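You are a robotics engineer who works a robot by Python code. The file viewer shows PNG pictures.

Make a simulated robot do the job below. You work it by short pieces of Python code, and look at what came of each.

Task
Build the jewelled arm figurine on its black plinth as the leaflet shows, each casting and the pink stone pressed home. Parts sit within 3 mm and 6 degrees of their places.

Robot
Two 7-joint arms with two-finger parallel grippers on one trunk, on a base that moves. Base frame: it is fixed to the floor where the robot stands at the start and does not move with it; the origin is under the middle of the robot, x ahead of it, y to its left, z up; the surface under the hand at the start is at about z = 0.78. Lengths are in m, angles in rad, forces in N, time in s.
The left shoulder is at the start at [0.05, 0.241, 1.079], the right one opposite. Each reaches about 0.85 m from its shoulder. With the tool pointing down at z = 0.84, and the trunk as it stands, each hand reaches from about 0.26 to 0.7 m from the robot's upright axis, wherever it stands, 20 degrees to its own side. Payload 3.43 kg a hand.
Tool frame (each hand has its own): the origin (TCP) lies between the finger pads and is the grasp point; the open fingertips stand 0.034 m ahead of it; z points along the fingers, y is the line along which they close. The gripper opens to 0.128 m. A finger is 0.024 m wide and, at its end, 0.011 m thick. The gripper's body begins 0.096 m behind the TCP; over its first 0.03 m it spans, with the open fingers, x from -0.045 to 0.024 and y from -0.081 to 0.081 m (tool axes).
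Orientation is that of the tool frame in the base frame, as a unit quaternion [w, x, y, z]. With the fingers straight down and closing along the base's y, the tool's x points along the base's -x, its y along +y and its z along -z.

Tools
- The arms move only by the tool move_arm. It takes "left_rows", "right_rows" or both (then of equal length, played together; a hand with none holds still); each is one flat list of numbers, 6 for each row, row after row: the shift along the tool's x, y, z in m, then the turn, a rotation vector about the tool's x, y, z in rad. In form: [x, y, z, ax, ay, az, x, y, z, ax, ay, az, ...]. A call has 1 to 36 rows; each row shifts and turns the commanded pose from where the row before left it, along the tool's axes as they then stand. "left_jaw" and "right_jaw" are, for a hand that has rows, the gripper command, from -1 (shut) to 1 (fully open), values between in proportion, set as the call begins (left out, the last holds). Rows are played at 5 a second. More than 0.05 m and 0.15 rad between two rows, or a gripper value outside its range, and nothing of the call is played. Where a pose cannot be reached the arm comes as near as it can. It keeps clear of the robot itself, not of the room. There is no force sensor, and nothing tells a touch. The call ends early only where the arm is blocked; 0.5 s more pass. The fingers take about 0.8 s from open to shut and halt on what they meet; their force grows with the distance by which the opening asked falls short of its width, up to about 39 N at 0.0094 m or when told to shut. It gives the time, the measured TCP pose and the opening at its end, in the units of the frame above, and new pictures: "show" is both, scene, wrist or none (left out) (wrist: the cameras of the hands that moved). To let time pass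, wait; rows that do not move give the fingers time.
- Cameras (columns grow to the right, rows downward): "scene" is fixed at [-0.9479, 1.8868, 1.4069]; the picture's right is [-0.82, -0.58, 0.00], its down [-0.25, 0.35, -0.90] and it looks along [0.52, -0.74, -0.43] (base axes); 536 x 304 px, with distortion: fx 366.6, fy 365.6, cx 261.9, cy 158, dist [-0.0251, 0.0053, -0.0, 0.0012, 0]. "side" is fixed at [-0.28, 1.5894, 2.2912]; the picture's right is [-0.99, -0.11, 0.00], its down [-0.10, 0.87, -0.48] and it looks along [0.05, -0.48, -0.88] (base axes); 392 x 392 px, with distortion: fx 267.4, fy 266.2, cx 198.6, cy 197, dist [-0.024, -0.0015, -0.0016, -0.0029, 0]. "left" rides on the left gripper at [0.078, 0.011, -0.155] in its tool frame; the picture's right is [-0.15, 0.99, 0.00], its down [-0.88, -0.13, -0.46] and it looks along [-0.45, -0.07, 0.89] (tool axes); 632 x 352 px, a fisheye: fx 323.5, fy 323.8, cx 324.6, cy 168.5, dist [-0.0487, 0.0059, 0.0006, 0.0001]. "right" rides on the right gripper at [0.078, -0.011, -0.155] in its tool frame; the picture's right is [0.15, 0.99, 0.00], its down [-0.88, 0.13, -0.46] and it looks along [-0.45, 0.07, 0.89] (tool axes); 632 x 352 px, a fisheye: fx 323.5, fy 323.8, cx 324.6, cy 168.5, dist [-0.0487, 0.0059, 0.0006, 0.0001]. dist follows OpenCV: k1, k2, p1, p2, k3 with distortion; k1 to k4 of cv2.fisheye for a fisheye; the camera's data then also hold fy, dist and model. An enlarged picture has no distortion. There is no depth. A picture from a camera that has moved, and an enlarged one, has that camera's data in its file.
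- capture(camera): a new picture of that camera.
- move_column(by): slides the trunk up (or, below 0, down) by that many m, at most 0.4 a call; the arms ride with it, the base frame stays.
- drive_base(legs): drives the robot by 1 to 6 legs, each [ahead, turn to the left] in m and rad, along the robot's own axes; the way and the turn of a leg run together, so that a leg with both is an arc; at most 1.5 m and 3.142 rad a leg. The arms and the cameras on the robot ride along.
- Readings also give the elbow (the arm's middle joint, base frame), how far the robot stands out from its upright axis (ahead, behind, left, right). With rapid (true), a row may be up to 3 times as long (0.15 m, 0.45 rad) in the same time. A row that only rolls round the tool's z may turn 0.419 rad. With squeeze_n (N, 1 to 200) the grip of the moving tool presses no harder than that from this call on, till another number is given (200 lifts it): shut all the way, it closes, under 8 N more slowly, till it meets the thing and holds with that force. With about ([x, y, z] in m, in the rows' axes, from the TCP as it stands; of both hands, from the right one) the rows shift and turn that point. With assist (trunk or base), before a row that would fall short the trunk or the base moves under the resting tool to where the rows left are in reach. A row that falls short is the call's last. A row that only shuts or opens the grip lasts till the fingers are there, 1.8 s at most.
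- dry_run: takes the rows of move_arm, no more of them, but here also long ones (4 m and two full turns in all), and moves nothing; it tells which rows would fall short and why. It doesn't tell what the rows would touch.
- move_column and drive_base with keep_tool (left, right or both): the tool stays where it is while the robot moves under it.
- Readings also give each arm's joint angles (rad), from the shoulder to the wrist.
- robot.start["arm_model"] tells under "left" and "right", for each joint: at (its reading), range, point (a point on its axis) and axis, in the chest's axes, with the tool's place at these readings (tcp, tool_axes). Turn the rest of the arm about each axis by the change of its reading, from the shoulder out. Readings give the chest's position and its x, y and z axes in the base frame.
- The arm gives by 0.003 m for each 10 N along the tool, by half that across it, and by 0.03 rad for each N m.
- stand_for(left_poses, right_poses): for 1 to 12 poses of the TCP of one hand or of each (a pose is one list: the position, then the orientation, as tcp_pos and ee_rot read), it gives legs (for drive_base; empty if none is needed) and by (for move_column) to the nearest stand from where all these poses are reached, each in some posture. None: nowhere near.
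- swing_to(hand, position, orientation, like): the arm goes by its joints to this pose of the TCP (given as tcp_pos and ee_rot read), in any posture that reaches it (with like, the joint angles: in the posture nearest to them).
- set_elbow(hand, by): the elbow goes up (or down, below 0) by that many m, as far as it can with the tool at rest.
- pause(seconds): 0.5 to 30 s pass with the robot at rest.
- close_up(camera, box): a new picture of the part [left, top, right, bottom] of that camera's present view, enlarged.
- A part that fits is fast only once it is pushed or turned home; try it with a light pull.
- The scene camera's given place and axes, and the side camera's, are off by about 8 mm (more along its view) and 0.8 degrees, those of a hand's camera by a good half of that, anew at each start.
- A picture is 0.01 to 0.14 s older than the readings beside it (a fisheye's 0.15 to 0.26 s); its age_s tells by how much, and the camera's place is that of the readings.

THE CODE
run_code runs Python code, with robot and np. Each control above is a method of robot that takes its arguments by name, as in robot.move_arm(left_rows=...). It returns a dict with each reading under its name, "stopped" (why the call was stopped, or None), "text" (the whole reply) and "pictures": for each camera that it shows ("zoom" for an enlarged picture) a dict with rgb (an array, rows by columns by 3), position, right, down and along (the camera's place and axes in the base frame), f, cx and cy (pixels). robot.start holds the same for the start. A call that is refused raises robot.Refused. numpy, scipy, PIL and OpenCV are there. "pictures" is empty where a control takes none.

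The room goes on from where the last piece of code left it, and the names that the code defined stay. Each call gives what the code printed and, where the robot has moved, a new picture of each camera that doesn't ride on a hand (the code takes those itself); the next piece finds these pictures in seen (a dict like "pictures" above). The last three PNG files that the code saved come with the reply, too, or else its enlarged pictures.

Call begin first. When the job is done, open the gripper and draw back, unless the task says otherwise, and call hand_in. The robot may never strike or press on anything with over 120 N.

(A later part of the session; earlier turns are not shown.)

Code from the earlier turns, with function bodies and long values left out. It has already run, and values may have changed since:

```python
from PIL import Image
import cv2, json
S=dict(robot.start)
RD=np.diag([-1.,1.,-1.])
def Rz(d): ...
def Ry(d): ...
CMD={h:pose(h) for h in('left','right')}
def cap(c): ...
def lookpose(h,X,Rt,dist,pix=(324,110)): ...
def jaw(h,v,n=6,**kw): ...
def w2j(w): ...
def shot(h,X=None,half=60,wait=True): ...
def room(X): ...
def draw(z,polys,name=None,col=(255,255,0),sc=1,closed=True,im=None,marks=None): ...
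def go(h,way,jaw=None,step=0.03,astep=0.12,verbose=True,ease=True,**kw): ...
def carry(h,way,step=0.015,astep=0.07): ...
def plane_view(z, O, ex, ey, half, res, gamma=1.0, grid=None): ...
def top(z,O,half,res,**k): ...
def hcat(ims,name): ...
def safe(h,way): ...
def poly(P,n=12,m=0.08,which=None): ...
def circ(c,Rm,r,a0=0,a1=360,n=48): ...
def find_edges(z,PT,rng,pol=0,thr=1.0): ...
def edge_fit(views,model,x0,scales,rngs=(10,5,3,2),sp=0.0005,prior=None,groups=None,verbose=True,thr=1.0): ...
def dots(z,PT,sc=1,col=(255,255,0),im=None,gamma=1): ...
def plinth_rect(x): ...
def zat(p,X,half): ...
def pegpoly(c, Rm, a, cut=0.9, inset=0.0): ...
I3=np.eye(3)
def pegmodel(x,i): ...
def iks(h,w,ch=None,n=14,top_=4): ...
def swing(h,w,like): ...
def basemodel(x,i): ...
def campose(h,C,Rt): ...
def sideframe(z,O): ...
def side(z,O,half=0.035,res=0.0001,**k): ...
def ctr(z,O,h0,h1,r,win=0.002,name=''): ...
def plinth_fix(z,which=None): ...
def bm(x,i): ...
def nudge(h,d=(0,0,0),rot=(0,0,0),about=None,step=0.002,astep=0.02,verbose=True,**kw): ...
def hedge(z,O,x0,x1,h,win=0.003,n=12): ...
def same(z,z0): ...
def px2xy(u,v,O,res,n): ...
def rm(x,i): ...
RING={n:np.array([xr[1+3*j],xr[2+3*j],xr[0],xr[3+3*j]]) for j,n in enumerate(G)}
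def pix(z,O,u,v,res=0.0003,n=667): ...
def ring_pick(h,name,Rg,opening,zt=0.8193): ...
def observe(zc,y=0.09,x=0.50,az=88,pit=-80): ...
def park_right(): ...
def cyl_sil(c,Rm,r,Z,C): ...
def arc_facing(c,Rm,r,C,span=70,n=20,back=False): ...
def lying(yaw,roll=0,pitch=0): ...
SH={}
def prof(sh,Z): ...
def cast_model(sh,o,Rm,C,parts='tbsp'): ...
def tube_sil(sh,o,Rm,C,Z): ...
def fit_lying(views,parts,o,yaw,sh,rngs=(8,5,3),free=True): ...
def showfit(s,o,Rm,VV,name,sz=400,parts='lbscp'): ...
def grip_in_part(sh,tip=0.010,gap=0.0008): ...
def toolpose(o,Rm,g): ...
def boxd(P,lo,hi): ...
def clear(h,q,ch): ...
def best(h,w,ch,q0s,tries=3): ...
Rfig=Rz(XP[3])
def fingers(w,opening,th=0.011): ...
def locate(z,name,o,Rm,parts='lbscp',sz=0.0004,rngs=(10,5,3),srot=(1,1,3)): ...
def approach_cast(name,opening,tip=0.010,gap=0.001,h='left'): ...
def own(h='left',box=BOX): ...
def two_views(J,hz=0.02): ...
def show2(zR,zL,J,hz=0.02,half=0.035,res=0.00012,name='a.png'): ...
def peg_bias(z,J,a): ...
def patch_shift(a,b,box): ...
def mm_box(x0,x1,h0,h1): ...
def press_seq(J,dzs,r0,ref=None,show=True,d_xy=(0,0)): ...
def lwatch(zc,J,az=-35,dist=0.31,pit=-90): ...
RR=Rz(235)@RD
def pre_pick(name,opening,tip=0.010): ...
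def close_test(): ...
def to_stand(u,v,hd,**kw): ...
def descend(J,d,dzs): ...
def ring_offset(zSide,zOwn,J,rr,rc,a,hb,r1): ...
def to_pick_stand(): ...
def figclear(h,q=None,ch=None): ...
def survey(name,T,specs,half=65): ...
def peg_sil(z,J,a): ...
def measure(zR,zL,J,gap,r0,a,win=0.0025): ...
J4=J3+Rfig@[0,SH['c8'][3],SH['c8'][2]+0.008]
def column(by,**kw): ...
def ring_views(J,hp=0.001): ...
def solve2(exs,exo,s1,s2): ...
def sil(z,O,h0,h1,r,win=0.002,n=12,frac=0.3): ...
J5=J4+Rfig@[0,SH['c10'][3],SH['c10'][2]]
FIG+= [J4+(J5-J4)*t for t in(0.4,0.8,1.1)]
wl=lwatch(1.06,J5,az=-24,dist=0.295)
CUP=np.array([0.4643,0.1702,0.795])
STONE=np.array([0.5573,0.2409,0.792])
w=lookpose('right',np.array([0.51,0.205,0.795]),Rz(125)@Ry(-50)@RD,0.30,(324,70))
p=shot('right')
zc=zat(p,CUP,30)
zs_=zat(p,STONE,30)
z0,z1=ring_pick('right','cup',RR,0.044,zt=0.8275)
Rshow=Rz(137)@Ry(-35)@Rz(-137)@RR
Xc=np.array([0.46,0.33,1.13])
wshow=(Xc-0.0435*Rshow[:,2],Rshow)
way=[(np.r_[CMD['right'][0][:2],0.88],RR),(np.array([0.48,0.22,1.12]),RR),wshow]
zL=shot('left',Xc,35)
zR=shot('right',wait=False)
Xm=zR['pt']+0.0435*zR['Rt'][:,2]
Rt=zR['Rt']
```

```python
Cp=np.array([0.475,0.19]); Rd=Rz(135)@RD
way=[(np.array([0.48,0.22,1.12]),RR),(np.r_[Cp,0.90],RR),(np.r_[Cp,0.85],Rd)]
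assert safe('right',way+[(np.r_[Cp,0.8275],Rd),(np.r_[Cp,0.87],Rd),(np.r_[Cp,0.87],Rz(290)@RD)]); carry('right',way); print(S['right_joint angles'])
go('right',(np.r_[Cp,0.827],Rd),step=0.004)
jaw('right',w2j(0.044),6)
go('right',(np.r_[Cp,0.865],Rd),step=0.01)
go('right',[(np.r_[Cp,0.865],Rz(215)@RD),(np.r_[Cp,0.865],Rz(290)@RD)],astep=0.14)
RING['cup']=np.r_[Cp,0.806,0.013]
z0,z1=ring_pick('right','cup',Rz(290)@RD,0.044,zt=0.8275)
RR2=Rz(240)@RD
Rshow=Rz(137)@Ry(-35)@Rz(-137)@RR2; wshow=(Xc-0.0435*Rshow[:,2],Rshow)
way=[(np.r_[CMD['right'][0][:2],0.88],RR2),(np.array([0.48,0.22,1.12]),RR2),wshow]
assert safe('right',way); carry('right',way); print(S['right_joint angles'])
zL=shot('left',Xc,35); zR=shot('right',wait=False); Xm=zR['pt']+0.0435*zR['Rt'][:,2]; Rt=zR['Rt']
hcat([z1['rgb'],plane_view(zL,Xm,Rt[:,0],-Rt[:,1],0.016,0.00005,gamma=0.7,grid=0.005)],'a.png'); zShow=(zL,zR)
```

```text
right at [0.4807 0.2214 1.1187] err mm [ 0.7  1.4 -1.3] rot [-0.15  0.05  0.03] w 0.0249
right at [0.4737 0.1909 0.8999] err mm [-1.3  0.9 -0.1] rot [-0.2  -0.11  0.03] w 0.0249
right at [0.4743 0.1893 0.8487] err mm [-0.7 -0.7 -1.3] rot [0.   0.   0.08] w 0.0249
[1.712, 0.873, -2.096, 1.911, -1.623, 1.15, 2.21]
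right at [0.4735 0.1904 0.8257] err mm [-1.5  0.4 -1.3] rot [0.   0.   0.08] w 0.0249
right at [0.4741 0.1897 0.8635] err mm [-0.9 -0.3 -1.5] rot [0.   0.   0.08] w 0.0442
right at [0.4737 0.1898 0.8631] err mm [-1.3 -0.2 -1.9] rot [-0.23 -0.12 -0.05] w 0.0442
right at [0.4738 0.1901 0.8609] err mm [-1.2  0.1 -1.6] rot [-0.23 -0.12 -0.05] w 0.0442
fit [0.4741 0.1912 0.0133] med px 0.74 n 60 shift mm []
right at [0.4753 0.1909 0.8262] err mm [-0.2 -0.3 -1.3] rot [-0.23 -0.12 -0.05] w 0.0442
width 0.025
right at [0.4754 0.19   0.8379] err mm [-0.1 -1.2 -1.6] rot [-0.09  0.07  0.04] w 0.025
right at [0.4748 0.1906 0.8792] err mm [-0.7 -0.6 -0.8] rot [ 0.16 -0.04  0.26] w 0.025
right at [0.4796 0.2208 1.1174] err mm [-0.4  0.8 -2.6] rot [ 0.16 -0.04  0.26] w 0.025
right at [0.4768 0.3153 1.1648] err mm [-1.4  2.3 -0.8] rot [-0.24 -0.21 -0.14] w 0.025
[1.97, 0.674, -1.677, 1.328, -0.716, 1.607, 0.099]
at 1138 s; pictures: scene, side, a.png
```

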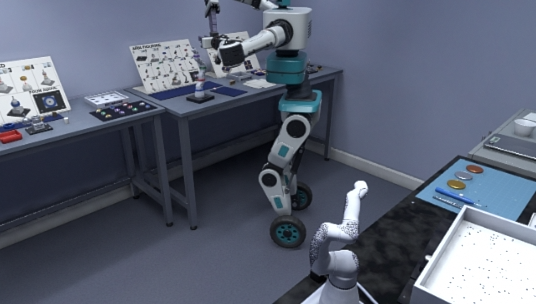

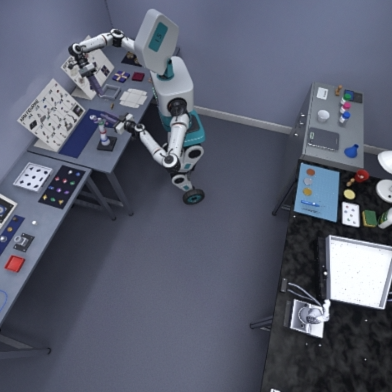

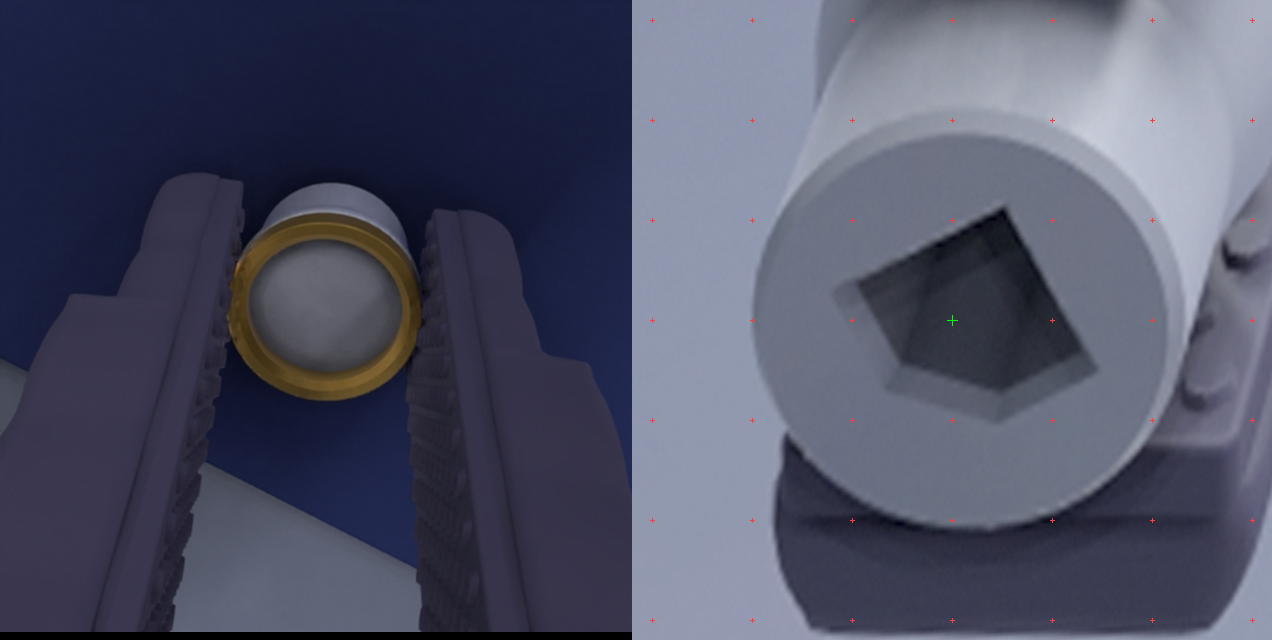

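```python
J5=J5+[0.0004,-0.0002,0.0]
way=[(np.array([0.50,0.33,1.16]),RR2),(J5+[0,0,0.0435+0.045],RR2)]
assert safe('right',way+[(J5+[0,0,0.0435],RR2)]); carry('right',way); print(S['right_joint angles'])
def cup_views(J,gap,rb=0.011,hb=0.0):
    zL=shot('left',J+[0,0,0.012],40); zR=shot('right',J+[0,0,0.005],55,wait=False)
    exs=sideframe(zL,J)[0]; exo,dp=sideframe(zR,J); C=zR['position']
    m1=lambda x,i:arc_facing(np.r_[x[:2],J[2]-0.0003],I3,0.0123,C,48 if gap<0.03 else 100,30)
    x1,_=edge_fit([zR],m1,J[:2],[1e-3]*2,sp=0,rngs=(12,6,3))
    cb=zR['pt']+0.0435*zR['Rt'][:,2]
    m2=lambda x,i:arc_facing(np.r_[x[:2],cb[2]+0.0006],I3,rb,C,50,30)
    x2,_=edge_fit([zR],m2,cb[:2],[1e-3]*2,sp=0,rngs=(12,6,3))
    s2=(x2-x1)@exo[:2]
    c1=ctr(zL,J,-0.004,-0.0015,0.0125,0.003,'top'); b,hw=peg_sil(zL,J,0.004); c0=ctr(zL,J+b*exs,0.003,0.006,hw,0.002,'peg'); c2=ctr(zL,J,gap+0.002,gap+0.006,rb,0.003,'cup')
    d=solve2(exs,exo,c2-c0,s2)*1000; print('cup - peg',d,'own alone',(x2-x1)*1000,'s',(c2-c0)*1000,s2*1000)
    hcat([side(zL,J+[0,0,0.012],half=0.025,res=0.0001,grid=0.005,gamma=0.8),dots(zR,np.r_[m1(x1,0),m2(x2,0)],gamma=0.8)[66:566,66:566]],'a.png')
    return d,exs,exo
go('right',(J5+[0,0,0.0435+0.015],RR2),step=0.006)
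d,exs,exo=cup_views(J5,0.015)
```

```text
right at [0.4998 0.3314 1.1572] err mm [-0.2  1.4 -2.8] rot [-0.04 -0.16 -0.1 ] w 0.025
right at [0.5096 0.4501 1.1564] err mm [-1.   2.  -2.3] rot [ 0.06 -0.1  -0.1 ] w 0.025
[2.033, -0.056, -1.803, 0.702, -1.08, 1.765, 0.105]
right at [0.5108 0.4505 1.1259] err mm [ 0.2  2.4 -2.8] rot [ 0.06 -0.1  -0.1 ] w 0.025
fit [0.5122 0.448 ] med px 0.28 n 30 shift mm []
fit [0.5115 0.4495] med px 0.09 n 30 shift mm []
top edges [-11.72  13.3 ] centre 0.79 width 25.02
peg edges [-4.27  5.83] centre 0.78 width 10.09
cup edges [-11.62  10.38] centre -0.62 width 22.00
cup - peg [-0.6335  1.814   0.    ] own alone [-0.7876  1.4841] s -1.4000000000000037 1.3415279399168198
at 1147 s; pictures: scene, side, a.png
```

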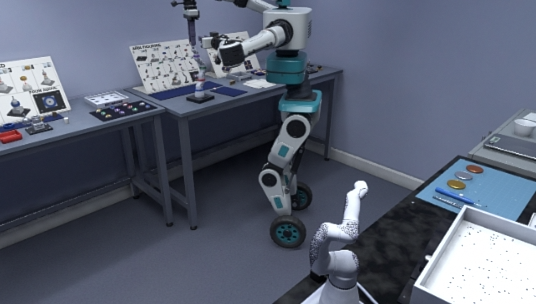

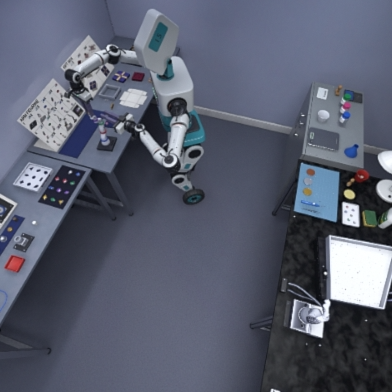

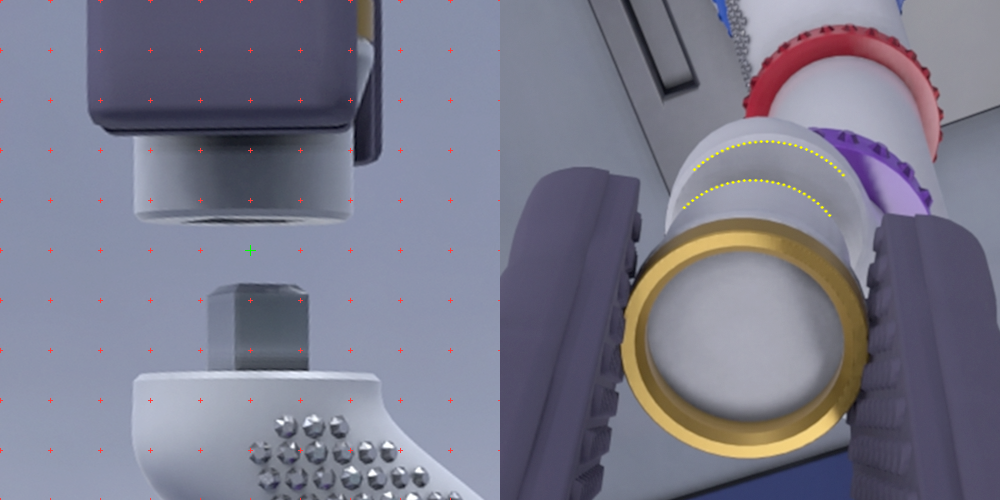

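```python
nudge('right',-0.9*d+[0,0,-4.7],step=0.002)
for it in range(4):
    d,exs,exo=cup_views(J5,0.011)
    if np.abs(d).max()<0.25: break
    nudge('right',-0.75*d,step=0.001)
```

```text
right at [0.5113 0.4473 1.1213] err mm [ 0.2  0.8 -2.7] rot [ 0.    0.   -0.25] w 0.025
fit [0.5118 0.4475] med px 0.29 n 30 shift mm []
fit [0.5126 0.4473] med px 0.01 n 30 shift mm []
top edges [-11.78  13.24] centre 0.73 width 25.02
peg edges [-4.37  5.79] centre 0.71 width 10.15
cup edges [-10.62  11.26] centre 0.32 width 21.88
cup - peg [0.9183 0.0183 0.    ] own alone [ 0.8169 -0.1855] s -0.390000000000001 -0.8139617072380273
right at [0.5098 0.4491 1.1215] err mm [-0.6  2.6 -2.5] rot [-0.1  -0.06 -0.25] w 0.025
fit [0.5116 0.4475] med px 0.47 n 30 shift mm []
fit [0.5111 0.4476] med px 0.02 n 30 shift mm []
top edges [-11.72  13.3 ] centre 0.79 width 25.02
peg edges [-4.33  5.83] centre 0.75 width 10.15
cup edges [-10.3   11.66] centre 0.68 width 21.96
cup - peg [-0.4618  0.282   0.    ] own alone [-0.5171  0.166 ] s -0.07000000000000019 0.5381900602075081
right at [0.5099 0.4479 1.1225] err mm [-0.9  1.6 -1.5] rot [-0.04 -0.16  0.  ] w 0.025
fit [0.5115 0.4478] med px 0.25 n 30 shift mm []
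fit [0.5116 0.4471] med px 0.01 n 30 shift mm []
top edges [-11.72  13.32] centre 0.80 width 25.04
peg edges [-4.31  5.83] centre 0.76 width 10.13
cup edges [-9.74 12.16] centre 1.21 width 21.90
cup - peg [ 0.1639 -0.5654  0.    ] own alone [ 0.0979 -0.7018] s 0.4500000000000016 -0.3941125717955817
right at [0.5107 0.4488 1.1227] err mm [ 0.   2.1 -1.3] rot [-0.04 -0.16  0.  ] w 0.025
fit [0.5117 0.448 ] med px 0.28 n 30 shift mm []
fit [0.5112 0.4483] med px 0.02 n 30 shift mm []
top edges [-11.78  13.24] centre 0.73 width 25.02
peg edges [-4.39  5.77] centre 0.69 width 10.15
cup edges [-10.38  11.58] centre 0.60 width 21.96
cup - peg [-0.4614  0.3038  0.    ] own alone [-0.4678  0.2902] s -0.09000000000000023 0.5467806840196352
right at [0.5108 0.4487 1.1226] err mm [-0.2  2.2 -1.4] rot [-0.04 -0.16  0.  ] w 0.025
at 1153 s; pictures: scene, side, a.png
```

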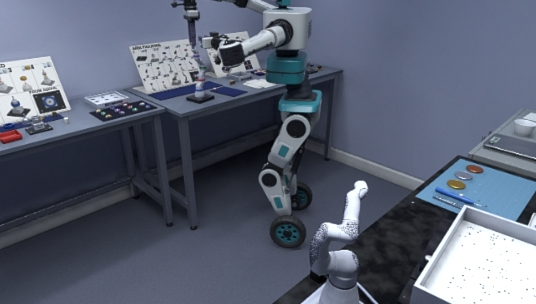

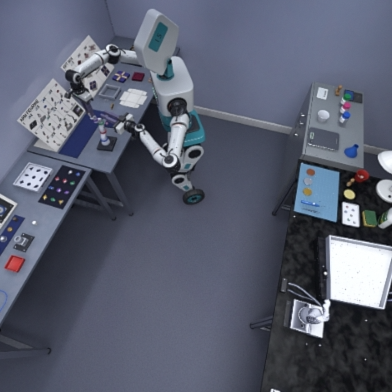

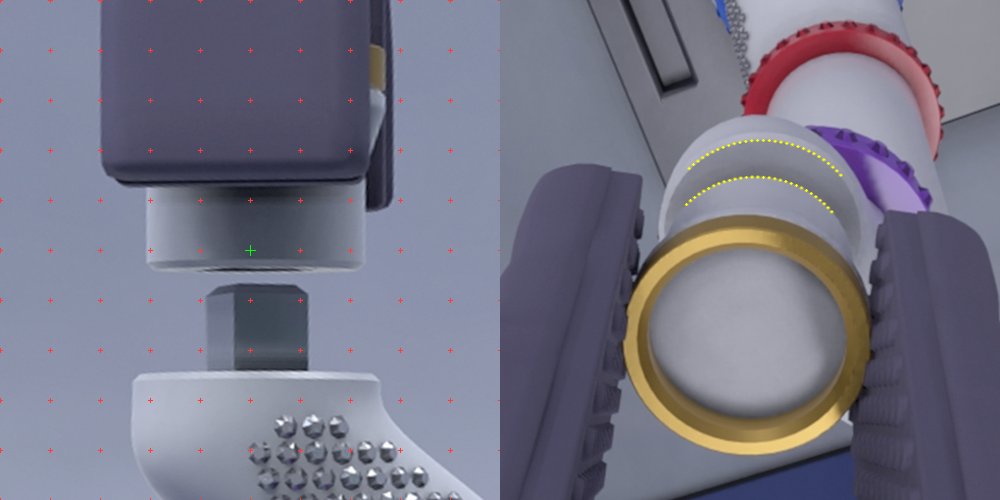

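```python
ims=[]
for dz in(-4.5,-4,-2):
    nudge('right',(0.0,0.05,dz),step=0.001)
    zL=shot('left',J5+[0,0,0.012],40); ims.append(side(zL,J5+[0,0,0.008],half=0.022,res=0.0001,grid=0.005,gamma=0.8))
hcat(ims,'a.png')
```

```text
right at [0.5103 0.4485 1.1169] err mm [-0.7  2.  -2.6] rot [-0.04 -0.16  0.  ] w 0.025
right at [0.5102 0.4484 1.1147] err mm [-0.8  1.8 -0.8] rot [-0.2  -0.11 -0.25] w 0.025
right at [0.511  0.449  1.1122] err mm [-0.   2.4 -1.3] rot [ 0.02 -0.26 -0.16] w 0.025
at 1161 s; pictures: scene, side, a.png
```

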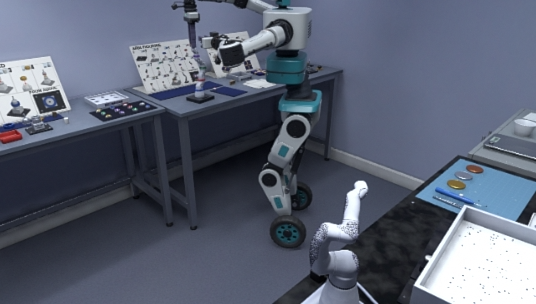

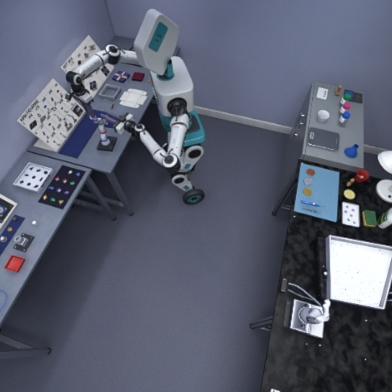

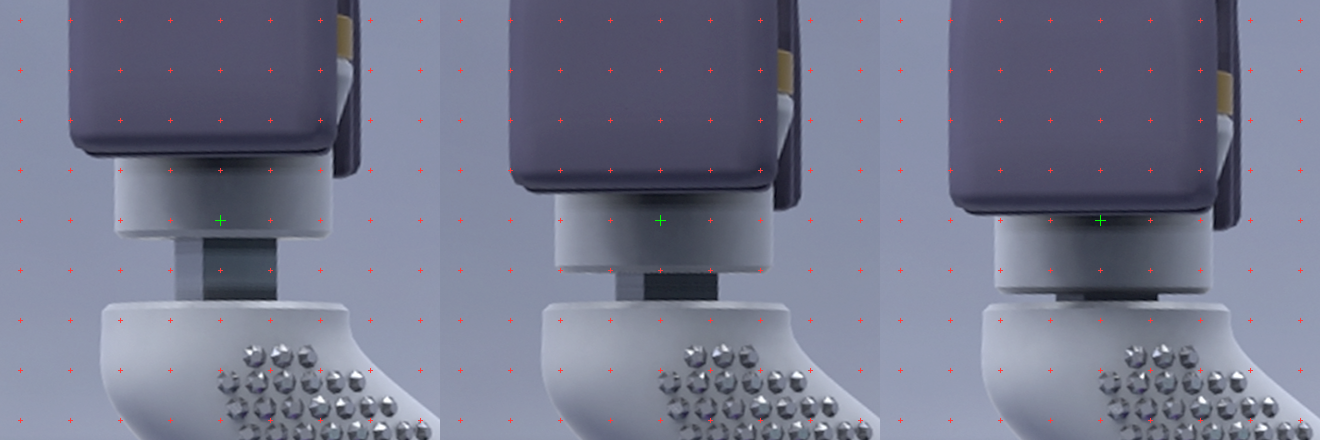

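```python
def vpress(J,dzs,upbox,lobox,ref=None,h='right',cam='left'):
    def view(): return side(shot(cam,J+[0,0,0.012],40),J+[0,0,0.005],half=0.03,res=0.0001,gamma=0.8)
    ref=view() if ref is None else ref; ims=[]
    for dz in dzs:
        nudge(h,(0,0,dz),step=0.001); v=view()
        up=patch_shift(ref,v,mm_box(*upbox)); lo=patch_shift(ref,v,mm_box(*lobox)); print('   dz',dz,'part vs figure',np.round(up-lo,2),'figure',np.round(lo,2))
        ims.append(v[110:470,120:480])
    hcat(ims[-5:],'a.png'); return ref
ref=vpress(J5,[-1.5,-2,-2,4.5,1.5,1.0,-2.5],(-13,14,-3.5,6),(-14,16,-20,-7))
```

```text
right at [0.5108 0.4484 1.1112] err mm [-0.2  1.8 -0.8] rot [ 0.02 -0.26 -0.16] w 0.025
   dz -1.5 part vs figure [ 0.01 -0.88] figure [-0.24 -0.04]
right at [0.5105 0.448  1.1118] err mm [-0.5  1.4  1.8] rot [ 0.1   0.06 -0.16] w 0.025
   dz -2 part vs figure [ 0.32 -0.92] figure [ 0.03 -0.11]
right at [0.5108 0.4486 1.1111] err mm [-0.2  2.   3.1] rot [ 0.1   0.06 -0.16] w 0.025
   dz -2 part vs figure [ 0.29 -0.94] figure [-1.42  0.62]
right at [0.5109 0.4484 1.1111] err mm [-0.1  1.8 -1.4] rot [0.24 0.27 0.  ] w 0.025
   dz 4.5 part vs figure [ 0.27 -0.89] figure [-0.86  0.12]
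right at [0.5106 0.4486 1.1111] err mm [-0.4  2.  -2.9] rot [-0.16  0.04  0.26] w 0.025
   dz 1.5 part vs figure [ 0.3 -1. ] figure [-0.91  0.26]
right at [0.5109 0.4485 1.1112] err mm [-0.1  1.9 -3.8] rot [-0.21  0.14  0.26] w 0.025
   dz 1.0 part vs figure [ 0.3  -1.02] figure [-1.22 -0.11]
right at [0.511  0.4483 1.1111] err mm [-0.   1.7 -1.4] rot [-0.36 -0.07  0.  ] w 0.025
   dz -2.5 part vs figure [ 0.32 -1.07] figure [-1.16  0.24]
at 1177 s; pictures: scene, side, a.png
```

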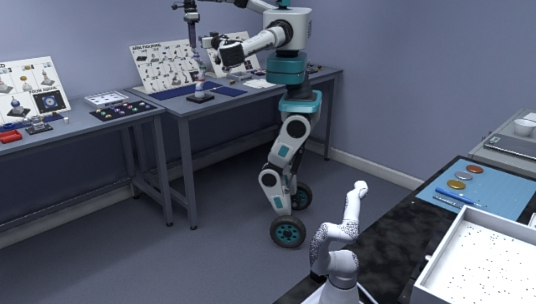

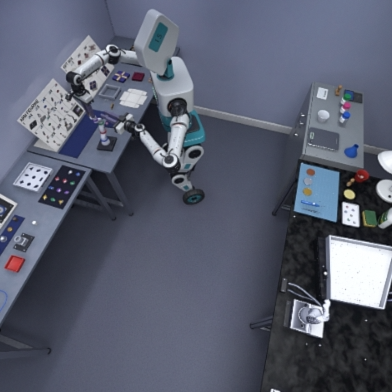

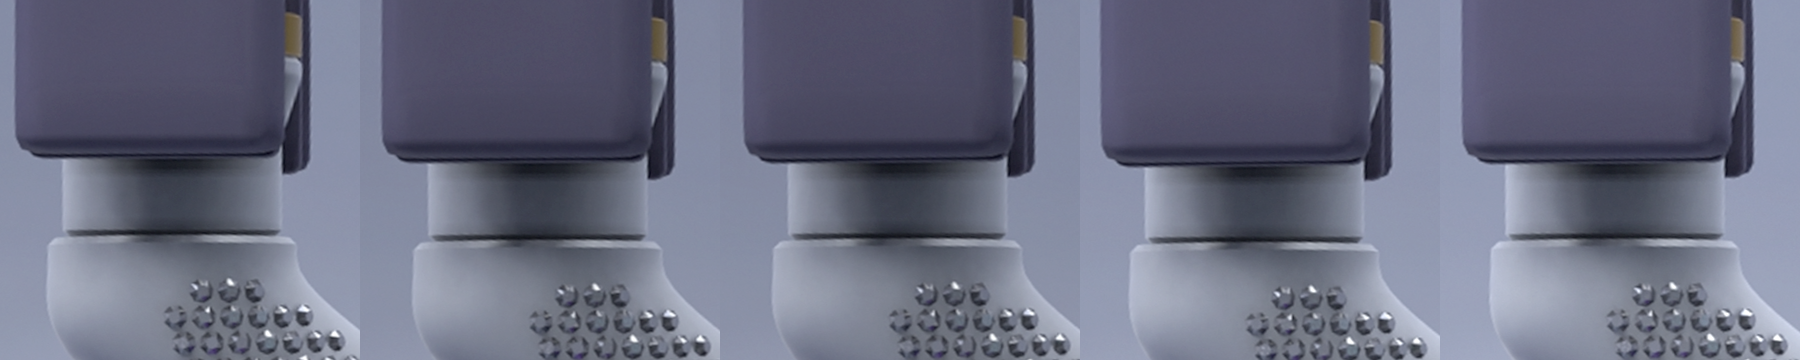

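```python
jaw('right',w2j(0.044),6); nudge('right',(0,0,35),step=0.008)
zL=shot('left',J5+[0,0,0.012],40); Image.fromarray(side(zL,J5+[0,0,0.012],half=0.025,res=0.0001,grid=0.005,gamma=0.8)).save('b.png')
FIG+=[J5+[0,0,0.02]]
way=[(CMD['right'][0]+[0,-0.17,0.0],RR2),(np.array([0.55,0.20,0.95]),Rz(200)@RD)]
w=lookpose('right',STONE,Rz(200)@Ry(8)@RD,0.24,(324,120)); way.append(w); print(w[0])
assert safe('right',way); go('right',way,jaw=w2j(0.06)); print(S['right_joint angles'],figclear('right'))
zS=shot('right',STONE+[0,0,0.004],35)
hcat([top(zS,np.r_[STONE[:2],0.7955],0.016,0.00005,grid=0.005,gamma=0.8)],'a.png')
```

```text
right at [0.5113 0.449  1.1467] err mm [ 0.3  2.4 -0.8] rot [-0.2  -0.11  0.1 ] w 0.0443
[0.5462 0.2362 0.8636]
right at [0.5456 0.2368 0.8621] err mm [-0.6  0.6 -1.5] rot [-0.05  0.19 -0.04] w 0.0599
[1.812, 0.689, -2.204, 1.702, -1.562, 1.005, 1.037] (0.079, 0.053)
at 1189 s; pictures: scene, side, b.png, a.png
```

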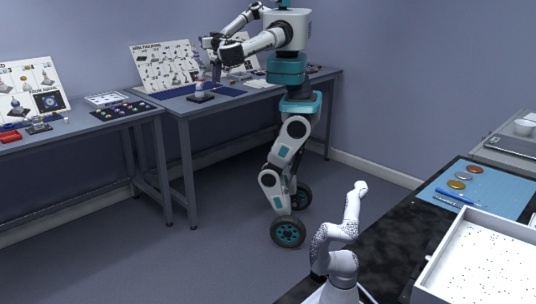

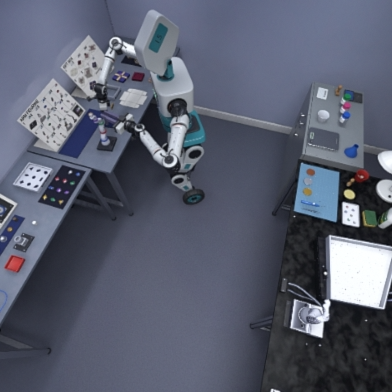

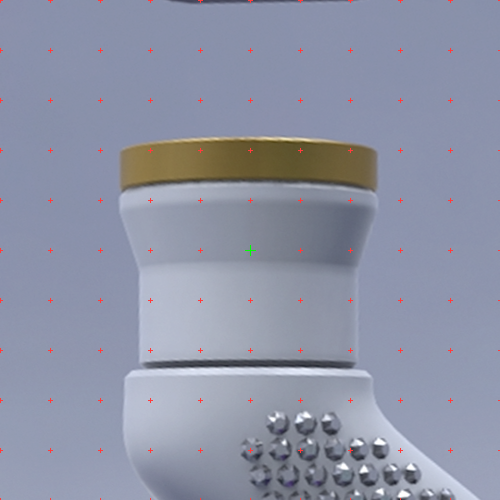

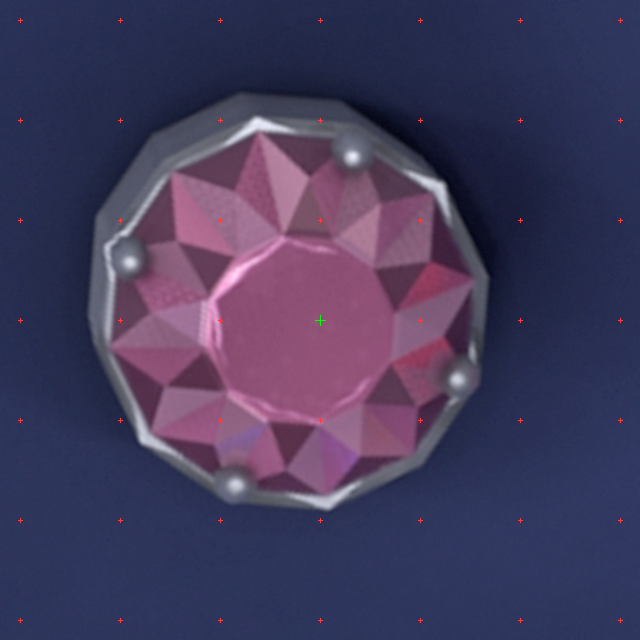

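```python
Sc=np.array([0.5576,0.24225]); Rs=Rz(205.4)@RD; off=CMD['right'][0]-zS['pt']; print(off)
pg=np.r_[Sc,0.8237]+off*[1,1,0.9]
go('right',(pg+[0,0,0.025],Rs),jaw=w2j(0.036)); jaw('right',w2j(0.036),2)
go('right',(pg,Rs),step=0.006)
z0=shot('right',np.r_[Sc,0.7955],45); print(z0['pt'])
def gon(c,yaw,r): a=np.radians(yaw+30*np.arange(12)); return np.c_[c[0]+r*np.cos(a),c[1]+r*np.sin(a),np.full(12,c[2])]
hcat([draw(z0,[gon(np.r_[z0['pt'][:2],0.7955],-19.6,0.0098)])],'a.png')
```

```text
[ 0.0009 -0.0006  0.0016]
right at [0.5593 0.2433 0.8501] err mm [ 0.8  1.7 -0.1] rot [-0.27  0.17  0.01] w 0.0355
right at [0.5594 0.2422 0.825 ] err mm [ 0.9  0.6 -0.2] rot [-0.14  0.09  0.01] w 0.0355
[0.5597 0.242  0.8245]
at 1194 s; pictures: scene, side, a.png
```

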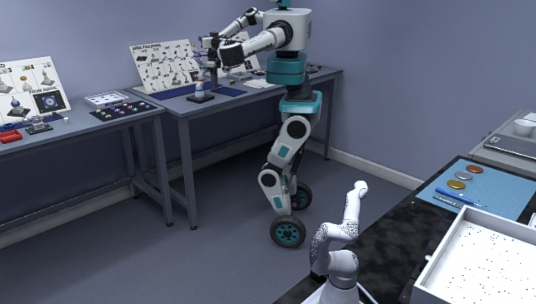

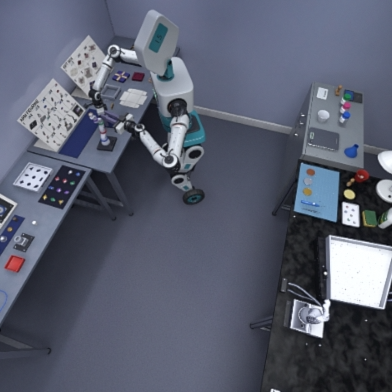

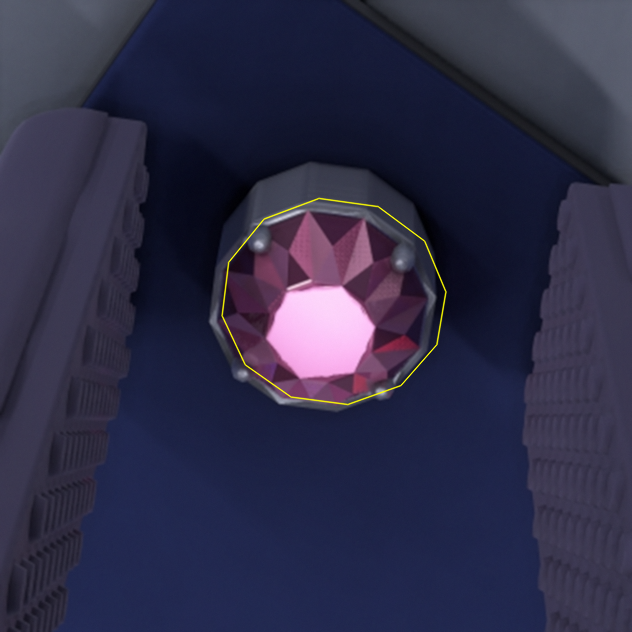

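```python
nudge('right',Rs@[-0.4,-1.0,0.6],step=0.001)
jaw('right',-1,8,squeeze_n=35); print(S['right_width'])
z0=shot('right',np.r_[Sc,0.7955],45); zSt=z0['pt'][2]
nudge('right',(0,0,12),step=0.004); z1=shot('right',np.r_[Sc,0.8075],45)
RS2=Rz(223.5)@RD
way=[(np.array([0.55,0.235,0.90]),Rs),(np.array([0.52,0.25,1.16]),RS2),(J5+[0,0,0.022+0.04+0.025],RS2)]
assert safe('right',way); carry('right',way); print(S['right_joint angles'])
go('right',(J5+[0,0,0.022+0.04+0.008],RS2),step=0.005)
JT=J5+[0,0,0.022]
zL=shot('left',JT,40); zR=shot('right',JT,50,wait=False)
hcat([cv2.resize(z1['rgb'],(500,500)),side(zL,JT,half=0.025,res=0.0001,grid=0.005,gamma=0.8),zR['rgb'][66:566,66:566]],'a.png')
```

```text
right at [0.5577 0.2436 0.8225] err mm [ 0.   1.2 -2.1] rot [-0.14  0.09  0.01] w 0.0355
0.018
right at [0.5581 0.2448 0.8369] err mm [0.4 2.4 0.3] rot [-0.14  0.09  0.01] w 0.018
right at [0.5506 0.2366 0.8981] err mm [ 0.6  1.6 -1.9] rot [-0.14  0.09  0.01] w 0.018
right at [0.5193 0.251  1.1594] err mm [-0.7  1.  -0.6] rot [ 0.11  0.04 -0.32] w 0.018
right at [0.5087 0.4507 1.1555] err mm [-1.9  2.6 -1.7] rot [ 0.11  0.04 -0.32] w 0.018
[2.044, -0.059, -1.829, 0.696, -1.052, 1.758, 0.387]
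right at [0.5091 0.4516 1.1405] err mm [-1.5  3.5  0.3] rot [ 0.11  0.04 -0.32] w 0.018
at 1216 s; pictures: scene, side, a.png
```

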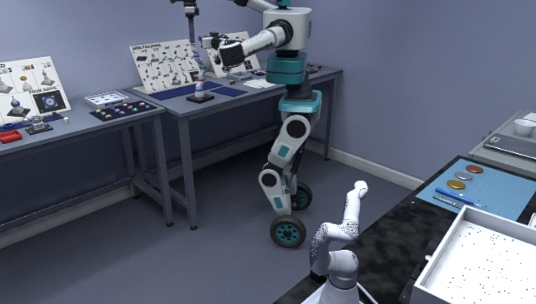

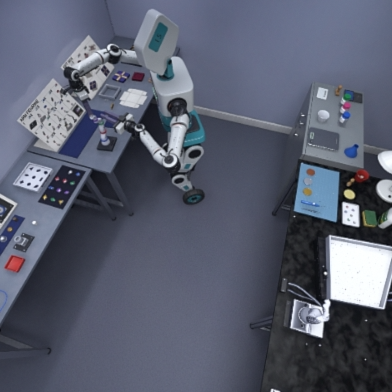

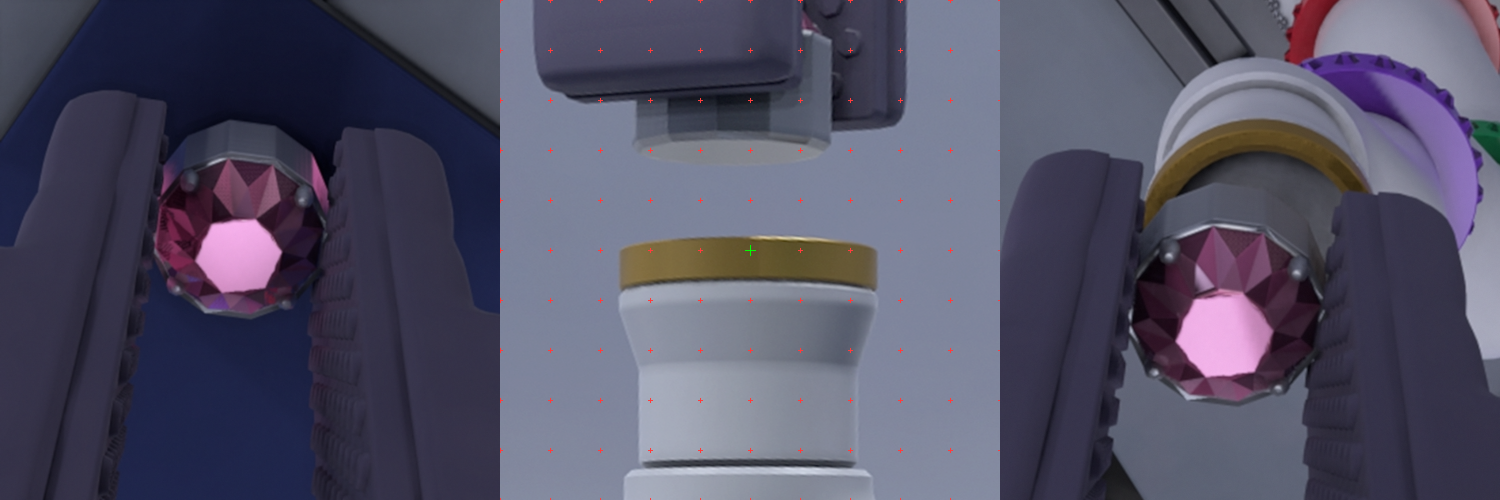

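```python
def stone_views(gap):
    zL=shot('left',JT,40); zR=shot('right',JT,50,wait=False)
    exs=sideframe(zL,JT)[0]; exo,dp=sideframe(zR,JT); C=zR['position']
    m1=lambda x,i:arc_facing(np.r_[x[:2],JT[2]-0.0038],I3,0.0129,C,50,30)
    x1,_=edge_fit([zR],m1,JT[:2]+[0.0003,0],[1e-3]*2,sp=0,rngs=(14,6,3),verbose=False,thr=4)
    cb=zR['pt']+0.0263*zR['Rt'][:,2]
    m2=lambda x,i:poly(gon(np.r_[x[:2],cb[2]],-1.5,0.0098),4,0.2,which=[j for j in range(12) if abs(np.cos(np.radians(-1.5+15+30*j-43.5)))>0.8])
    x2,_=edge_fit([zR],m2,cb[:2],[1e-3]*2,sp=0,rngs=(8,5,3),verbose=False)
    s2=(x2-x1)@exo[:2]
    c1=ctr(zL,JT,-0.003,-0.0005,0.0129,0.003,'rim'); c2=ctr(zL,JT,gap+0.001,gap+0.002,0.0097,0.003,'stone')
    d=solve2(exs,exo,c2-c1,s2)*1000; print('stone - cup',d,'own alone',(x2-x1)*1000,'s',(c2-c1)*1000,s2*1000)
    hcat([side(zL,JT,half=0.025,res=0.0001,grid=0.005,gamma=0.8),dots(zR,np.r_[m1(x1,0),m2(x2,0)],gamma=0.8)[66:566,66:566]],'a.png')
    return d
d=stone_views(0.010)
nudge('right',-0.85*d+[0,0,-7],step=0.002)
d=stone_views(0.003)
```

```text
rim edges [-13.   12.7] centre -0.15 width 25.70
stone edges [-11.38   8.04] centre -1.67 width 19.42
stone - cup [-2.4416  2.7582  0.    ] own alone [-2.1515  3.0947] s -1.5200000000000031 3.6501659572550813
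right at [0.512  0.4472 1.1335] err mm [-0.6  1.4  0.3] rot [ 0.11  0.04 -0.32] w 0.018
rim edges [-13.02  12.7 ] centre -0.16 width 25.72
stone edges [-8.54 10.54] centre 1.00 width 19.08
stone - cup [-0.552  -1.0238  0.    ] own alone [-0.3045 -0.7659] s 1.160000000000003 -0.31044502385420797
at 1219 s; pictures: scene, side, a.png
```

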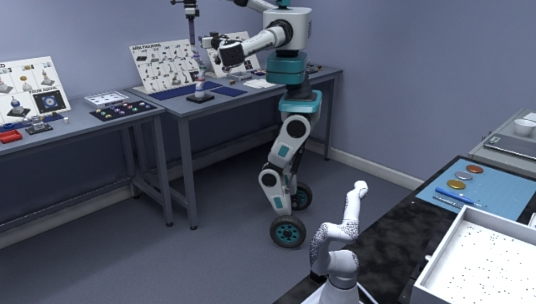

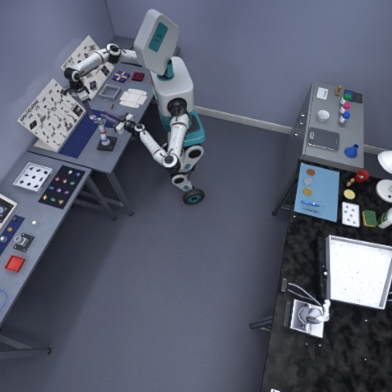

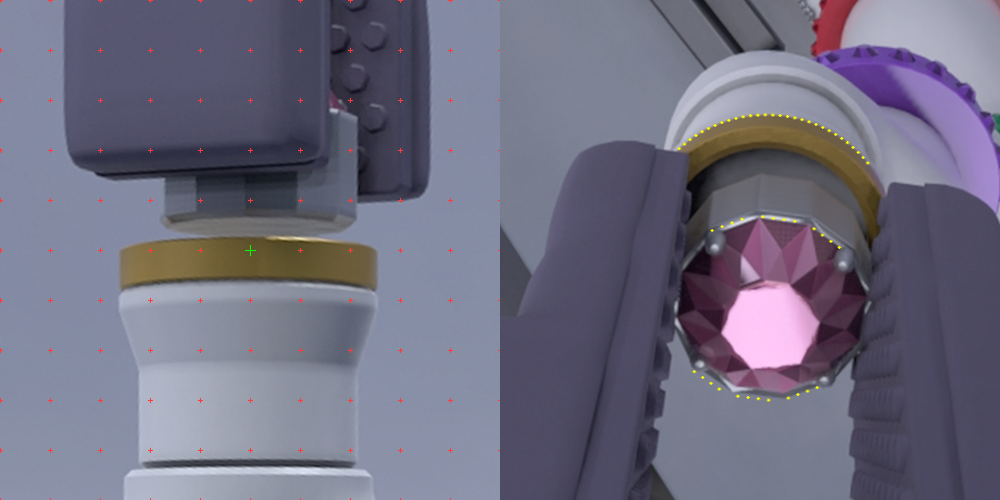

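```python
for it in range(3):
    nudge('right',-0.6*d,step=0.001); d=stone_views(0.003)
    if np.abs(d).max()<0.4: break
ims=[]
for k,dz in enumerate((-3.2,-2.2)):
    nudge('right',(-0.4*d if k==0 else np.zeros(3))+[0,0,dz],step=0.001)
    zL=shot('left',JT,40); ims.append(side(zL,JT,half=0.022,res=0.0001,grid=0.005,gamma=0.8))
zR=shot('right',JT,50,wait=False); ims.append(zR['rgb'][96:536,96:536])
hcat(ims,'a.png')
```

```text
right at [0.513  0.4491 1.1319] err mm [ 0.   2.7 -1.3] rot [ 0.11  0.04 -0.32] w 0.018
rim edges [-13.04  12.68] centre -0.18 width 25.72
stone edges [-9.96  9.2 ] centre -0.38 width 19.16
stone - cup [ 1.9598 -0.6585  0.    ] own alone [3.1417 0.5848] s -0.2000000000000005 -1.8740510209793315
right at [0.5105 0.4479 1.1321] err mm [-1.3  1.1 -1.1] rot [ 0.11  0.04 -0.32] w 0.018
rim edges [-13.04  12.68] centre -0.18 width 25.72
stone edges [-9.62  9.66] centre 0.02 width 19.28
stone - cup [ 1.3212 -0.8108  0.    ] own alone [ 1.6852 -0.4189] s 0.2000000000000014 -1.519808664884099
right at [0.5081 0.4496 1.1327] err mm [-2.9  2.3 -0.5] rot [ 0.11  0.04 -0.32] w 0.018
rim edges [-13.04  12.68] centre -0.18 width 25.72
stone edges [-10.44   8.92] centre -0.76 width 19.36
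stone - cup [-2.3845  1.7033  0.    ] own alone [-2.1847  1.9302] s -0.5800000000000015 2.9152353114529483
right at [0.51   0.449  1.1299] err mm [-1.9  2.4 -0.1] rot [ 0.11  0.04 -0.32] w 0.018
right at [0.5108 0.4496 1.1269] err mm [-1.1  3.  -0.9] rot [ 0.11  0.04 -0.32] w 0.018
at 1229 s; pictures: scene, side, a.png
```

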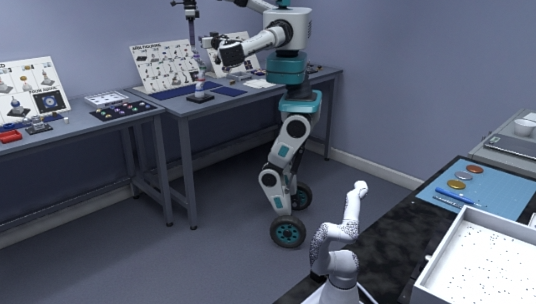

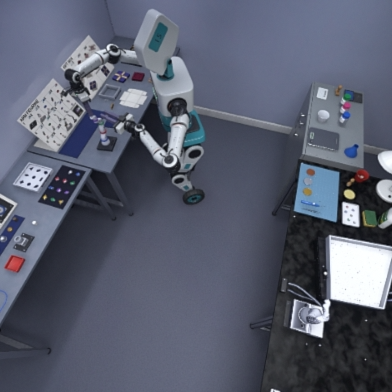

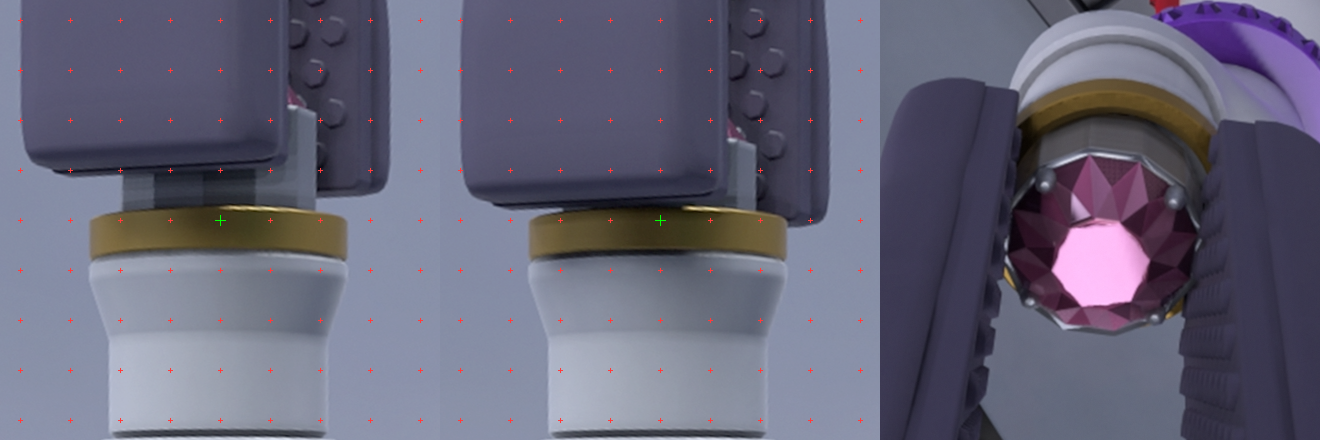

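```python
jaw('right',w2j(0.036),6); nudge('right',(0,0,25),step=0.005)
jaw('right',-1,6,squeeze_n=20); print(S['right_width'])
zL=shot('left',JT+[0,0,0.005],40); Image.fromarray(side(zL,JT+[0,0,0.005],half=0.025,res=0.00008,grid=0.005,gamma=0.8)).save('a.png')
```

```text
right at [0.5101 0.4486 1.1514] err mm [-1.8  2.  -1.4] rot [ 0.11  0.04 -0.32] w 0.036
0.0
at 1236 s; pictures: scene, side, a.png
```

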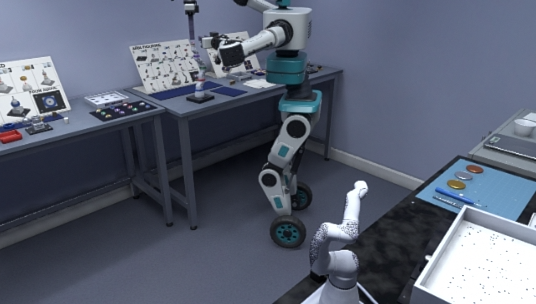

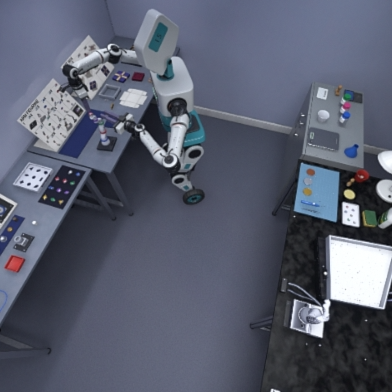

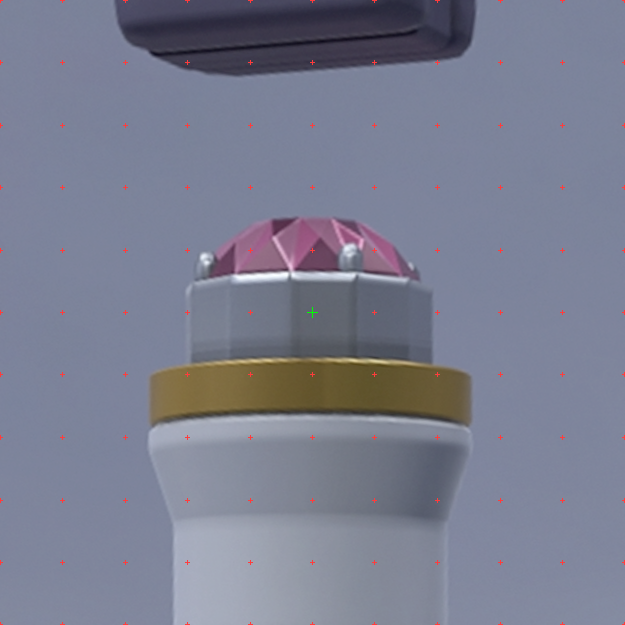

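```python
exs=sideframe(zL,JT)[0]
nudge('right',1.0*exs+[0,0,-12],step=0.002)
ref=vpress(JT,[-1.5,-2,-2,-1.3,7],(-12,12,-2,5),(-15,15,-18,-4.8))
```

```text
right at [0.5114 0.4487 1.1408] err mm [-0.1  3.  -0. ] rot [ 0.11  0.04 -0.32] w 0.0
right at [0.5098 0.4485 1.1388] err mm [-1.7  2.8 -0.5] rot [ 0.11  0.04 -0.32] w 0.0
   dz -1.5 part vs figure [ 0.01 -0.01] figure [ 0.04 -0.04]
right at [0.5105 0.4474 1.1382] err mm [-1.   1.7  0.9] rot [ 0.04 -0.11 -0.32] w 0.0
   dz -2 part vs figure [0.16 0.06] figure [ 0.09 -0.05]
right at [0.5106 0.4474 1.1381] err mm [-0.9  1.7  2.8] rot [ 0.19 -0.17 -0.17] w 0.0
   dz -2 part vs figure [0.15 0.04] figure [ 0.08 -0.17]
right at [0.5105 0.4476 1.1381] err mm [-1.   1.9  4.1] rot [ 0.34 -0.23 -0.17] w 0.0
   dz -1.3 part vs figure [0.14 0.06] figure [-0.19 -0.14]
right at [0.5102 0.4479 1.1395] err mm [-1.3  2.2 -1.5] rot [ 0.11  0.04 -0.22] w 0.0
   dz 7 part vs figure [0.14 0.02] figure [0.07 0.04]
at 1251 s; pictures: scene, side, a.png
```

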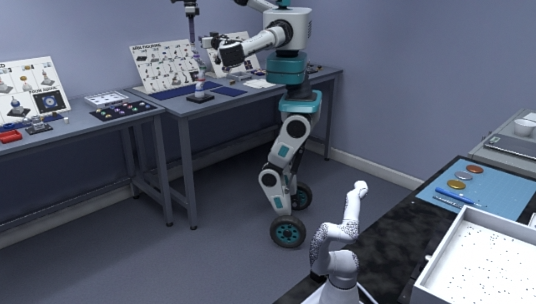

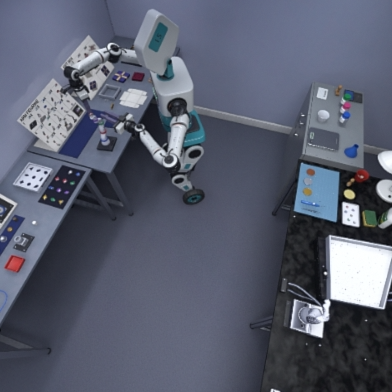

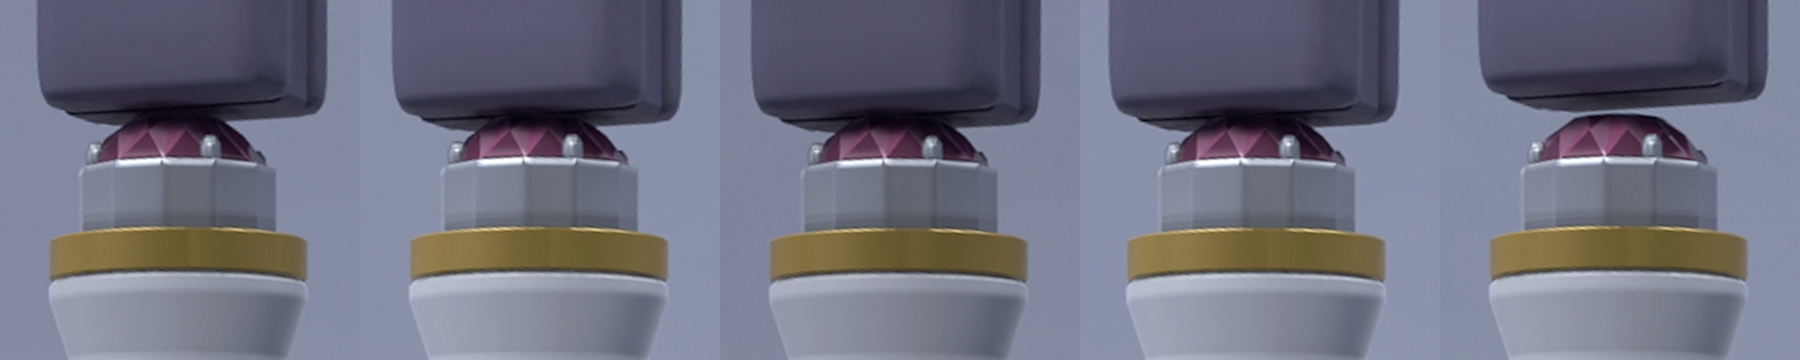

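```python
nudge('right',(0,0,3),step=0.002)
jaw('right',w2j(0.034),7)
nudge('right',(0,0,-15.3),step=0.002)
def stone_rel():
    zR=shot('right',JT,50); cb=zR['pt']+0.0268*zR['Rt'][:,2]
    m=lambda x,i:poly(gon(np.r_[x[:2],cb[2]],-1.5,0.0098),4,0.2)
    x,_=edge_fit([zR],m,cb[:2],[1e-3]*2,sp=0,rngs=(14,8,4,3)); r=zR['Rt'].T@(np.r_[x,cb[2]]-cb)*1000; print('stone in tool',r); return r,dots(zR,m(x,0),gamma=0.8)[66:566,66:566]
r_,im=stone_rel()
zL=shot('left',JT,40,wait=False); hcat([side(zL,JT,half=0.025,res=0.0001,grid=0.005,gamma=0.8),im],'a.png')
```

```text
right at [0.5095 0.4479 1.1453] err mm [-2.   2.2  1.3] rot [ 0.15 -0.06 -0.22] w 0.0
right at [0.5103 0.4487 1.1276] err mm [-1.2  3.  -1.1] rot [ 0.11  0.04 -0.07] w 0.034
fit [0.5117 0.4494] med px 0.95 n 47 shift mm []
stone in tool [1.5503 0.188  0.002 ]
at 1258 s; pictures: scene, side, a.png
```

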